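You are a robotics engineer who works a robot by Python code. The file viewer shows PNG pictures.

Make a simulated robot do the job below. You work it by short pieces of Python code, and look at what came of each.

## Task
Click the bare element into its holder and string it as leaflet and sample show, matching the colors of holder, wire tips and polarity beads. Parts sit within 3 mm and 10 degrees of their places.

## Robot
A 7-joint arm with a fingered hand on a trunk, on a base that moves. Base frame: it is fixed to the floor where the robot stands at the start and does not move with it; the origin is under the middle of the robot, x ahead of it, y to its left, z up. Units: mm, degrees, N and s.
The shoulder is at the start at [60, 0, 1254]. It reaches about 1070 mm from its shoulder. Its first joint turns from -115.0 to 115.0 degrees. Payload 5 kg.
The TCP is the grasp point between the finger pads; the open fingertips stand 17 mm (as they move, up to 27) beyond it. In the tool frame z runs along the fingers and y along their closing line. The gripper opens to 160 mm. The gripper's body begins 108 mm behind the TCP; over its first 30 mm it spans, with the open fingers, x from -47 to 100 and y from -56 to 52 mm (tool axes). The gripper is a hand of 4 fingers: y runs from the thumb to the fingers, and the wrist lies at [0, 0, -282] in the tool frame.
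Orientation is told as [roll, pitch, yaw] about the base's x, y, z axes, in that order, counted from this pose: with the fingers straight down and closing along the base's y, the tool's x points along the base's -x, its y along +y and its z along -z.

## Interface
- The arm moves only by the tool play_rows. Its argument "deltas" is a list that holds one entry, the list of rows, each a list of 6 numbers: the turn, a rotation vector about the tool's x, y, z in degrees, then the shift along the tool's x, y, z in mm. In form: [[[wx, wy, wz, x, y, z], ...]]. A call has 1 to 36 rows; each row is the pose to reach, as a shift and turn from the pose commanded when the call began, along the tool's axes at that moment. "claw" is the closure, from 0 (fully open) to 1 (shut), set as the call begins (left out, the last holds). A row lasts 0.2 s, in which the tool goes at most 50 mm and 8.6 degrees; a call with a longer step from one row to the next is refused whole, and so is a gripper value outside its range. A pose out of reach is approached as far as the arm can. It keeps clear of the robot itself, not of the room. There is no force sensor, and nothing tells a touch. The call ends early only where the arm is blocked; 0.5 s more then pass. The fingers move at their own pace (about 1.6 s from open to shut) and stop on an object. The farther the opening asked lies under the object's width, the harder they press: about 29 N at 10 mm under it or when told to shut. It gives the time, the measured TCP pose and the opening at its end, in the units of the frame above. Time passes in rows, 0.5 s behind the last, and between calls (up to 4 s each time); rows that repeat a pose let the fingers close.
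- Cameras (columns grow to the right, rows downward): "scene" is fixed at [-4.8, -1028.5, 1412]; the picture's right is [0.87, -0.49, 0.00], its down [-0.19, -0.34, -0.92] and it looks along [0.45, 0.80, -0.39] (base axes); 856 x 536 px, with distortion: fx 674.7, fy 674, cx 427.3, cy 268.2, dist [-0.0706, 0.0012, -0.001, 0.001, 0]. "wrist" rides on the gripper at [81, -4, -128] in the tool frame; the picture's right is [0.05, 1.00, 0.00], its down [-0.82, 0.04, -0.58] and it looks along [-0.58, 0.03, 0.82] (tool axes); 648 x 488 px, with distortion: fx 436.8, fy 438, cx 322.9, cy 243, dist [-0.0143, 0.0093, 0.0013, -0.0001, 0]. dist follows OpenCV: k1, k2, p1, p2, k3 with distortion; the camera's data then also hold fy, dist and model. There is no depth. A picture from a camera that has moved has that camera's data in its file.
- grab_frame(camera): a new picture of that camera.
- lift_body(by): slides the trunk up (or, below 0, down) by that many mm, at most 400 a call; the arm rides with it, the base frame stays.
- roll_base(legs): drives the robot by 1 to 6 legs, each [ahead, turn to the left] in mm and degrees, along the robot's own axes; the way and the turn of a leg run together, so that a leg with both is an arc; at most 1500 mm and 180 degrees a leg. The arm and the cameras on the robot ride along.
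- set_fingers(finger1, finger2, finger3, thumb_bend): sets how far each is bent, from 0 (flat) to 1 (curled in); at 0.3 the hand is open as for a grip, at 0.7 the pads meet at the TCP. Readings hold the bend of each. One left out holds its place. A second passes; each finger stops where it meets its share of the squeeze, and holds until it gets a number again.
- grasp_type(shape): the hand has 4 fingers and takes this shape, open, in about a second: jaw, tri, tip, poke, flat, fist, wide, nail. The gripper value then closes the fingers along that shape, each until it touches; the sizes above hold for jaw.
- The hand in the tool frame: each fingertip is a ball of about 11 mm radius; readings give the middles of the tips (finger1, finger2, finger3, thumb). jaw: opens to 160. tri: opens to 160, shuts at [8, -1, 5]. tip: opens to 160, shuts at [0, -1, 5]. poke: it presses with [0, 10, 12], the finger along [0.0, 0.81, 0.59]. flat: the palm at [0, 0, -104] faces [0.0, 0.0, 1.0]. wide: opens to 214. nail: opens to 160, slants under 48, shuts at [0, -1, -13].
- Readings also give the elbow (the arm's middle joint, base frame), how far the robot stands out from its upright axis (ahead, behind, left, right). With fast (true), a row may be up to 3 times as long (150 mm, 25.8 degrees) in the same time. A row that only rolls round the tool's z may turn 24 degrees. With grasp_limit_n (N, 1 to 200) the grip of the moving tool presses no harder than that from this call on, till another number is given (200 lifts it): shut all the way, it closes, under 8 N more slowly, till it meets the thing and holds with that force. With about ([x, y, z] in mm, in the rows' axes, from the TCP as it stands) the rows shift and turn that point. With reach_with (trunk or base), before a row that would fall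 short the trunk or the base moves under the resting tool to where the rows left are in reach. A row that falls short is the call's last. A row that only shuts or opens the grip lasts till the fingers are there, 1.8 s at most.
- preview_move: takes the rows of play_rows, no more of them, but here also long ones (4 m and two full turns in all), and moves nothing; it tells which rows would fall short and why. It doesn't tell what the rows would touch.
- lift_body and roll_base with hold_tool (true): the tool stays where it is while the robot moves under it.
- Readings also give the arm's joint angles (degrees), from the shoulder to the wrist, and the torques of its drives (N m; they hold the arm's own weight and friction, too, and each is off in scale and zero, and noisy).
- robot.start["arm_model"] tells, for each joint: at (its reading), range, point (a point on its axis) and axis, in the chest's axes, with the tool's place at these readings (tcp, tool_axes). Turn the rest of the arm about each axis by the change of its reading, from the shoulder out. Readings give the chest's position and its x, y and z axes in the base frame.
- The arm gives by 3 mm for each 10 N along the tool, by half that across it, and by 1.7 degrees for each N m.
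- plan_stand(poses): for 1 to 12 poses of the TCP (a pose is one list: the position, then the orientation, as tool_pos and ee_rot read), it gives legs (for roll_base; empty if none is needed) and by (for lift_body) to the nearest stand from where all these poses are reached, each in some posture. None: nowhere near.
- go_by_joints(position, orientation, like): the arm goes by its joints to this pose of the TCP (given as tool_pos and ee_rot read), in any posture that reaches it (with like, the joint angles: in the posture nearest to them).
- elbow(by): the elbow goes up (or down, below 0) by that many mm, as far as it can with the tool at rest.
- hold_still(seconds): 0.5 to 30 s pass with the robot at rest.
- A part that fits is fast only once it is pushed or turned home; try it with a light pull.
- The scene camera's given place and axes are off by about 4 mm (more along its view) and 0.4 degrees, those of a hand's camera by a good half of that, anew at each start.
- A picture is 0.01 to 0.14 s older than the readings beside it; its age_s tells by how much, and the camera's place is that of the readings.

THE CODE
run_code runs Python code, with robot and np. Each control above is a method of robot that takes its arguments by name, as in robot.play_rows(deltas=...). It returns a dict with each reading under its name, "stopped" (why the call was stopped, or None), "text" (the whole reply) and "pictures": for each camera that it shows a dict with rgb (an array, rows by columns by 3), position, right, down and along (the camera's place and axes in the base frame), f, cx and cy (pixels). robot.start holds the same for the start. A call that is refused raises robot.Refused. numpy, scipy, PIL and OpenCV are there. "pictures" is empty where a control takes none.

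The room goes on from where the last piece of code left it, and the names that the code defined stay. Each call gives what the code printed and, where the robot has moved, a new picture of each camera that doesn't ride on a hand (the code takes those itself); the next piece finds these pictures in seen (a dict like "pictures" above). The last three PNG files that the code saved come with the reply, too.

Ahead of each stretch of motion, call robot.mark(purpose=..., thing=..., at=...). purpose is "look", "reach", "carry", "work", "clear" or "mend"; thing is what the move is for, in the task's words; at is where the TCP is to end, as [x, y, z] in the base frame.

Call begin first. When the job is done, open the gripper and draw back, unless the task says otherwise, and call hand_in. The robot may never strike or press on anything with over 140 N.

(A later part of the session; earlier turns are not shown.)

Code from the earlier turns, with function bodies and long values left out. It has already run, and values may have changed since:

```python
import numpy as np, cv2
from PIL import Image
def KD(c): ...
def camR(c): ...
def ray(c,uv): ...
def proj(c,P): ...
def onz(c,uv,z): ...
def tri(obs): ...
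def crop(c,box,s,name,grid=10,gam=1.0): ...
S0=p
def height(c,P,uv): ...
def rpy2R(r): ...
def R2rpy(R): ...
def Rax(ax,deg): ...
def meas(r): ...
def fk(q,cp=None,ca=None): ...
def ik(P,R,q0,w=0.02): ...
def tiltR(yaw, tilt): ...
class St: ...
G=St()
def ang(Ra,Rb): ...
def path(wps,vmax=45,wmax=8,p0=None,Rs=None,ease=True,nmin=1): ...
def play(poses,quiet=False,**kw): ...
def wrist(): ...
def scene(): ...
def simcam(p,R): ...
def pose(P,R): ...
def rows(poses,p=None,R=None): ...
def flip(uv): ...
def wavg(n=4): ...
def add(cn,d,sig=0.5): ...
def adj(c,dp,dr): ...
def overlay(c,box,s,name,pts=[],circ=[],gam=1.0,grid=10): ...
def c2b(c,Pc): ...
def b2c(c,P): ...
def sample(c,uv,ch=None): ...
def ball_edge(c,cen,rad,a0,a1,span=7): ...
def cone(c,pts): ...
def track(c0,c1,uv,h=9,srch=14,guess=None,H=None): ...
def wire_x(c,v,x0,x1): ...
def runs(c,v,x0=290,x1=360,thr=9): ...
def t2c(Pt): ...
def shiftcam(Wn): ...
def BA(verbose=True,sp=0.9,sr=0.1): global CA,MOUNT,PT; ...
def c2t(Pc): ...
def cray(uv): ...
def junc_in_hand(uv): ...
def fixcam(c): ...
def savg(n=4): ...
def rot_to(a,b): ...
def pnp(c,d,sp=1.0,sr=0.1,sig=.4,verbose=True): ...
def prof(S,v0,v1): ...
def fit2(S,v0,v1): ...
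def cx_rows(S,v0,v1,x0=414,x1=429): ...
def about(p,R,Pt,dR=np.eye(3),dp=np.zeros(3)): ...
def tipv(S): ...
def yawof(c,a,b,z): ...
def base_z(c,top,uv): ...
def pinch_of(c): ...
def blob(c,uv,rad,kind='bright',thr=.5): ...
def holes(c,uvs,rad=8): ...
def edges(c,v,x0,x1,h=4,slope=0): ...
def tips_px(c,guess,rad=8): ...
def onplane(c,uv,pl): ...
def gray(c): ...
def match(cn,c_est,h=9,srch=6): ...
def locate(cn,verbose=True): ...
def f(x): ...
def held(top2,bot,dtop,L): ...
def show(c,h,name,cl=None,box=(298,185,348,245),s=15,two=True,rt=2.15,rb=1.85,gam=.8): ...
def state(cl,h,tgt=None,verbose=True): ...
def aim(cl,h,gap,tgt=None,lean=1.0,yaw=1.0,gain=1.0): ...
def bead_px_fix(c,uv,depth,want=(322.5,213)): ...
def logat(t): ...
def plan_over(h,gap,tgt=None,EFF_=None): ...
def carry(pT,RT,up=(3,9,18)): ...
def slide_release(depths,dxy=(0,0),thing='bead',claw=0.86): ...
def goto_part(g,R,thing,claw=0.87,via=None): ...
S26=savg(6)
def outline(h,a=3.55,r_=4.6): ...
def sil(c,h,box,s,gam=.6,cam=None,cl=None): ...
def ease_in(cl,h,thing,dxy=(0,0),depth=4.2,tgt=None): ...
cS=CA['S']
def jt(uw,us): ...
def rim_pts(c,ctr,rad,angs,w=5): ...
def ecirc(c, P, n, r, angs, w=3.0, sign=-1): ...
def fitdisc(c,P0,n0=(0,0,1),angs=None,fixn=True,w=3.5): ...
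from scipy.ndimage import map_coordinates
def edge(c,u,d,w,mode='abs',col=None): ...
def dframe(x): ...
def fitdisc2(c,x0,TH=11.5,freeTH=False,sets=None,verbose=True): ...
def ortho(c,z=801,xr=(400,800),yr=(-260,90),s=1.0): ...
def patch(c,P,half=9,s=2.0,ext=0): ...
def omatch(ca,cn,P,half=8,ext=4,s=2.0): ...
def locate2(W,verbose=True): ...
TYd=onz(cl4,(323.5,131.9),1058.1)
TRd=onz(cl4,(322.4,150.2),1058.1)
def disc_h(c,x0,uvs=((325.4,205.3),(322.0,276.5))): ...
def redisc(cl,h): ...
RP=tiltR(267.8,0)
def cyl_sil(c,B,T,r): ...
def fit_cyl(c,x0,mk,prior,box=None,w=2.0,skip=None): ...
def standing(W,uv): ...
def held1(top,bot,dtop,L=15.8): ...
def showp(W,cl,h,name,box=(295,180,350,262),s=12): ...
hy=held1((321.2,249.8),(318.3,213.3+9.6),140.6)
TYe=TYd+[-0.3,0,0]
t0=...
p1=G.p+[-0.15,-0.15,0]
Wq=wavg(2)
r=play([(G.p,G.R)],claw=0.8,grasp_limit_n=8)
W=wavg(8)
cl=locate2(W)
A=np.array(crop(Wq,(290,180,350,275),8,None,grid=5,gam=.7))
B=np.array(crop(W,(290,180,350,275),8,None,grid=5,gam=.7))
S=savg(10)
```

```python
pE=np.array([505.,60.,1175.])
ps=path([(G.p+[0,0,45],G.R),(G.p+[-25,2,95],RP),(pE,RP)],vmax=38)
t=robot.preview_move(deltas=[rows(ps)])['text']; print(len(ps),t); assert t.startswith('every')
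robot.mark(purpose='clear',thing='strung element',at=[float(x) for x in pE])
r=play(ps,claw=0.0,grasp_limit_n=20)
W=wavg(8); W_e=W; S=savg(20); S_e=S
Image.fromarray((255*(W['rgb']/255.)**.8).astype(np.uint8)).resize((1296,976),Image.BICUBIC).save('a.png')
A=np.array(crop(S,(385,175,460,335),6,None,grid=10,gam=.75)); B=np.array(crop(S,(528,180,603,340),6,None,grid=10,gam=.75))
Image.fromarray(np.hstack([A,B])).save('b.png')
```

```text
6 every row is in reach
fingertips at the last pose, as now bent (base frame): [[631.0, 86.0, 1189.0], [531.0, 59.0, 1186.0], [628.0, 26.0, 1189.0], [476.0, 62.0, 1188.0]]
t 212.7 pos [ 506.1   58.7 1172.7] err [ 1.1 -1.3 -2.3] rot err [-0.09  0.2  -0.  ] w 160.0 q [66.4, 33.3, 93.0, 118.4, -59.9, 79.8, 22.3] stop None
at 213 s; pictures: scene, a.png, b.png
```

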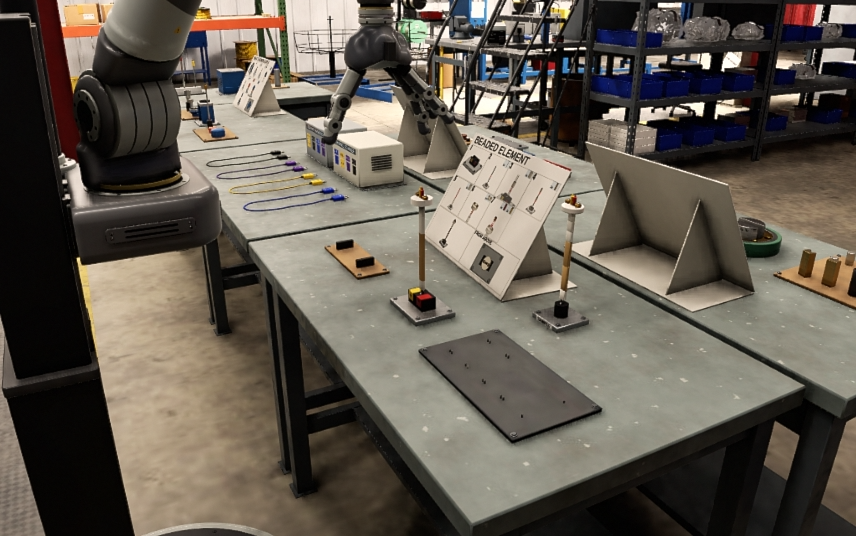

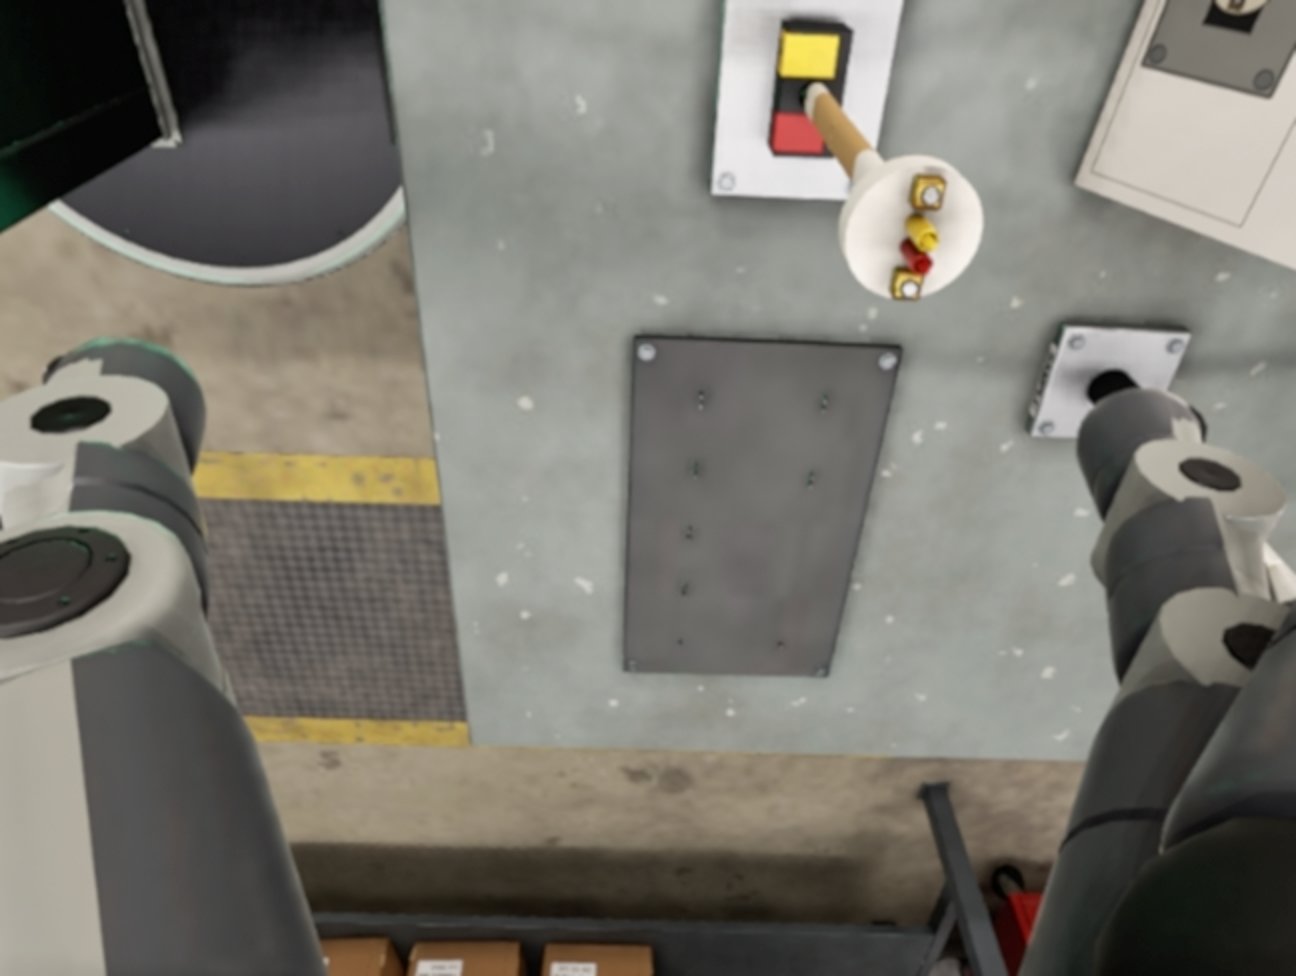

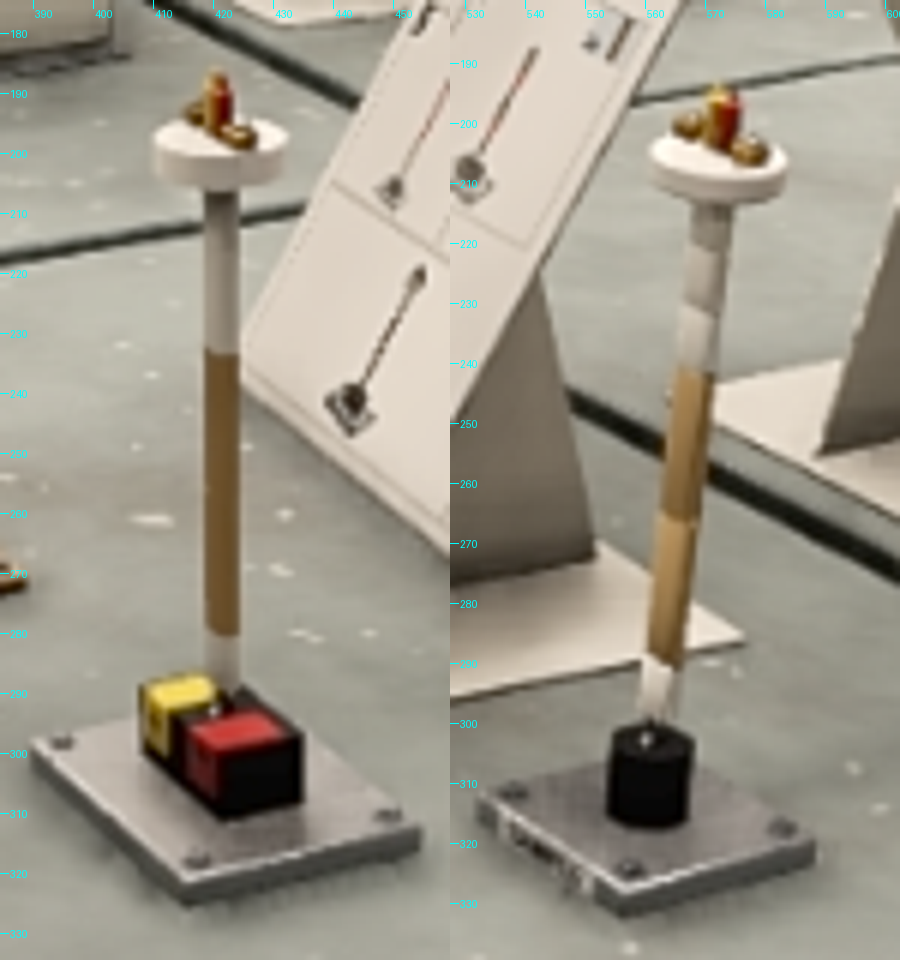

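```python
def zat(xy,v):
    zz=np.arange(820,1080,.1); uv=proj(cS,np.c_[np.full(len(zz),xy[0]),np.full(len(zz),xy[1]),zz]); return round(zz[np.abs(uv[:,1]-v).argmin()],1)
def tan_edges(S,xy):
    zz=np.arange(852,1000,.25); uv=proj(cS,np.c_[np.full(len(zz),xy[0]),np.full(len(zz),xy[1]),zz]); im=S['rgb'].astype(float)
    v=np.array([map_coordinates(im[...,k],[uv[:,1],uv[:,0]],order=1) for k in range(3)]).T; b=v[:,2]/v.sum(1); th=(np.percentile(b,15)+np.percentile(b,90))/2
    t=zz[b<th]; return t.min(),t.max()
print('tan pair, mine  ',tan_edges(S_e,(587.4,49.4)))
print('tan pair, sample',tan_edges(S_e,(800,-128)))
print('mine  : tips',zat((587.7,49.7),186.3),'disc top',zat((587.7,49.7),197.2))
print('sample: tips',zat((800,-128),193.6),'disc top',zat((800,-128),205.4))
print('tips predicted in last wrist view',proj(locate2(W_e),[TYd,TRd]))
A=np.array(crop(S26,(400,270,445,315),10,None,grid=5,gam=.7)); B=np.array(crop(S_e,(400,270,445,315),10,None,grid=5,gam=.7)); C=np.array(crop(W_e,(412,70,502,160),5,None,grid=10,gam=.9))
Image.fromarray(np.hstack([A,B,C])).save('a.png')
Image.fromarray(np.vstack([S0['rgb'][100:460,200:856],S_e['rgb'][100:460,200:856]])).resize((984,1080),Image.BICUBIC).save('b.png')
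```

```text
tan pair, mine   (np.float64(865.75), np.float64(964.0))
tan pair, sample (np.float64(869.5), np.float64(967.25))
mine  : tips 1059.6 disc top 1038.2
sample: tips 1060.5 disc top 1038.0
locate2 [ 0.6   0.2  -2.55 -0.11 -0.04 -0.08] 27 0.07
tips predicted in last wrist view [[465.06 123.22]
 [462.22 134.52]]
at 213 s; pictures: a.png, b.png
```

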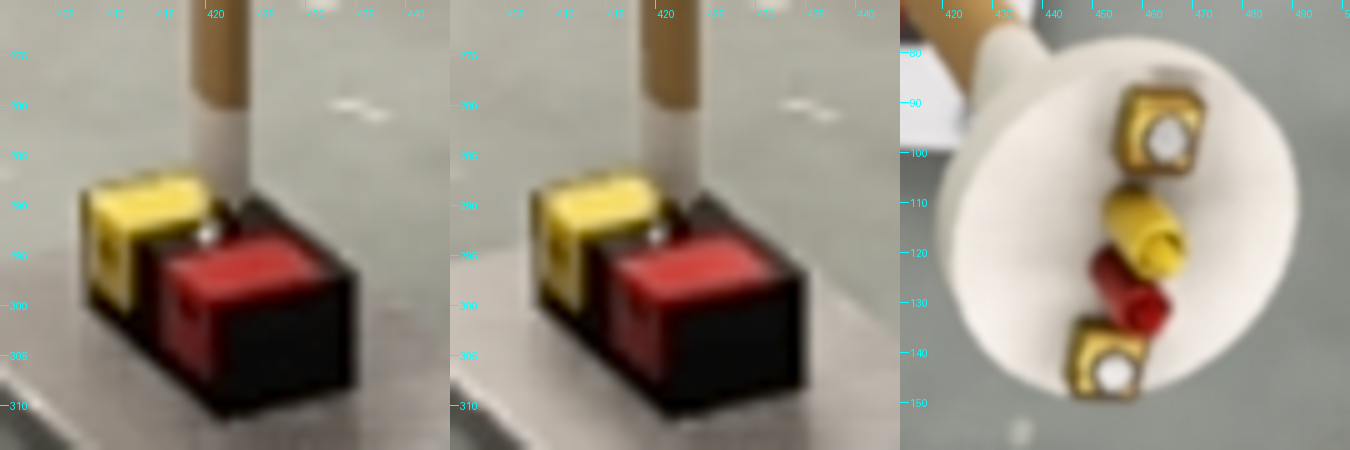

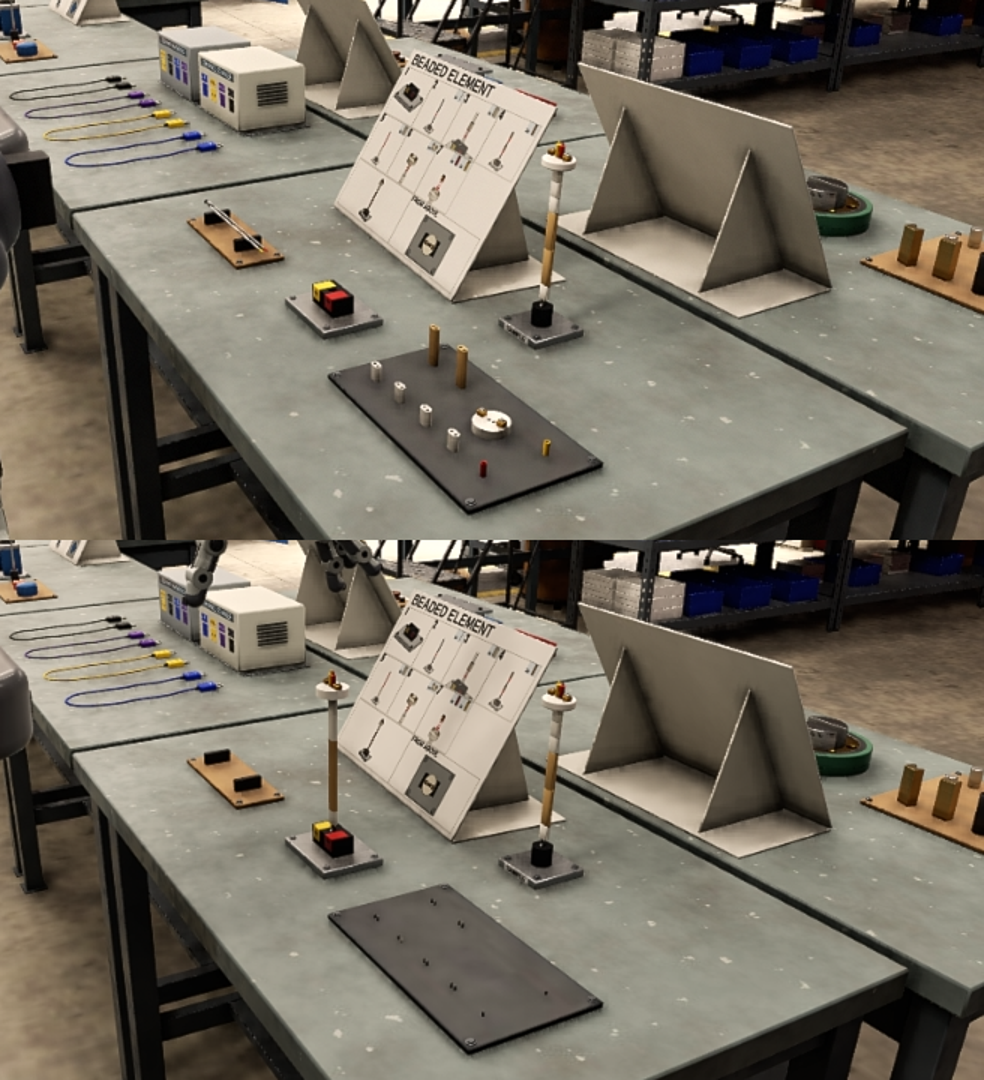

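```python
ce=locate2(W_e)
sc=[onz(ce,(np.array(u)+.5)/2-.5,812) for u in ((1076,342),(1175,346),(1046,427))]; print(sc,(sc[1]+sc[2])/2)
for u in ((538.5,311.5),(583.7,317.6),(557.7,324.3)): print('scene sample screw',onz(cS,u,812))
for u in ((394.8,298.2),(449.2,310.5),(417.3,317.8)): print('scene holder screw',onz(cS,u,812))
print('wrist holder screw',onz(ce,(363,90.3),812))
A=np.array(crop(S_e,(404,180,440,245),14,None,grid=5,gam=.9)); B=np.array(crop(S_e,(553,188,589,253),14,None,grid=5,gam=.9))
Image.fromarray(np.hstack([A,B])).save('a.png')
A=np.array(crop(S_e,(404,270,440,320),14,None,grid=5,gam=.7)); B=np.array(crop(S_e,(544,278,580,328),14,None,grid=5,gam=.7))
Image.fromarray(np.hstack([A,B])).save('b.png')
```

```text
locate2 [ 0.6   0.2  -2.55 -0.11 -0.04 -0.08] 27 0.07
[array([772.92, -95.32, 812.  ]), array([835.27, -97.13, 812.  ]), array([ 771.22, -156.78,  812.  ])] [ 803.25 -126.96  812.  ]
scene sample screw [774.19 -93.69 812.  ]
scene sample screw [ 834.63 -158.75  812.  ]
scene sample screw [ 772.3  -155.55  812.  ]
scene holder screw [553.27 101.73 812.  ]
scene holder screw [622.06  -2.4  812.  ]
scene holder screw [551.53   0.79 812.  ]
wrist holder screw [550.75  -0.59 812.  ]
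at 213 s; pictures: a.png, b.png
```

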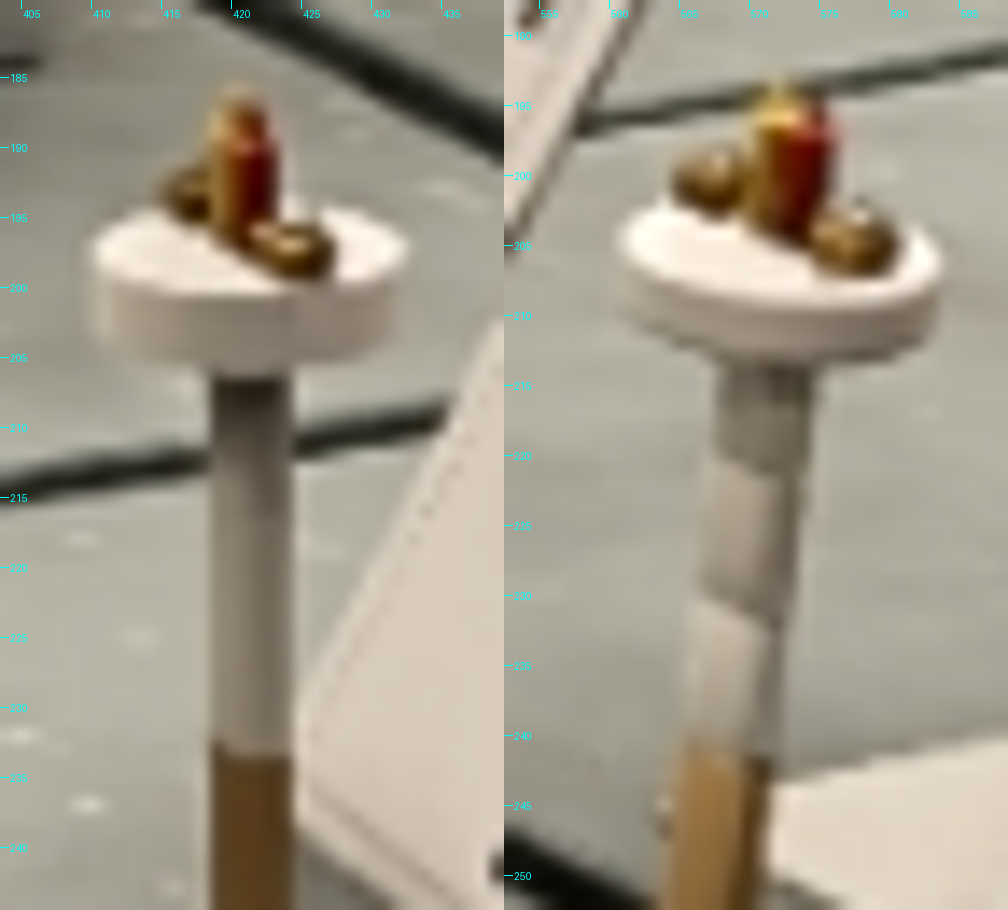

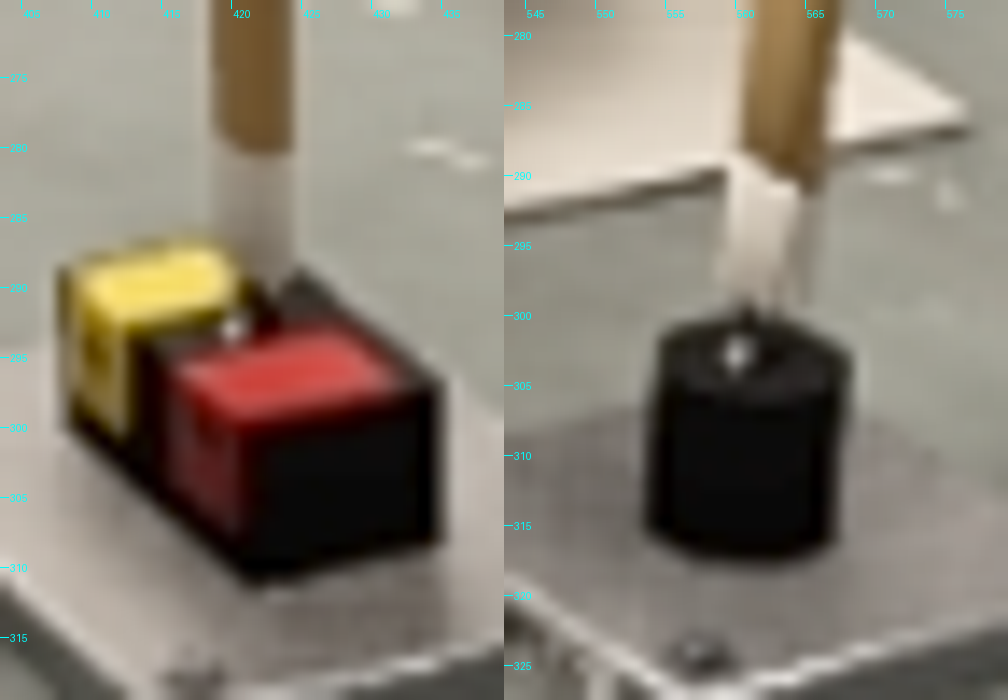

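```python
def near(xy):
    d=np.array(cS['position'][:2])-xy; d/=np.linalg.norm(d); t=np.arange(0,10,.05)
    P=t[:,None]*d; dist=np.hypot(P[:,0],np.maximum(np.abs(P[:,1])-3.5,0)); return np.array(xy)+P[np.abs(dist-4.35).argmin()]
for nm,xy,vt,vd in (('mine',(587.4,49.4),186.3,197.2),('sample',(803.3,-127.0),193.6,205.4)):
    print(nm,'tan',tan_edges(S_e,near(np.array(xy))),'disc top',zat(xy,vd),'tips',zat(xy,vt))
```

```text
mine tan (np.float64(869.0), np.float64(966.5)) disc top 1038.3 tips 1059.7
sample tan (np.float64(869.75), np.float64(968.5)) disc top 1037.2 tips 1059.8
at 213 s; pictures: none, as the robot has not moved
```

Request:
hand_in()

```text
Handed in.
```

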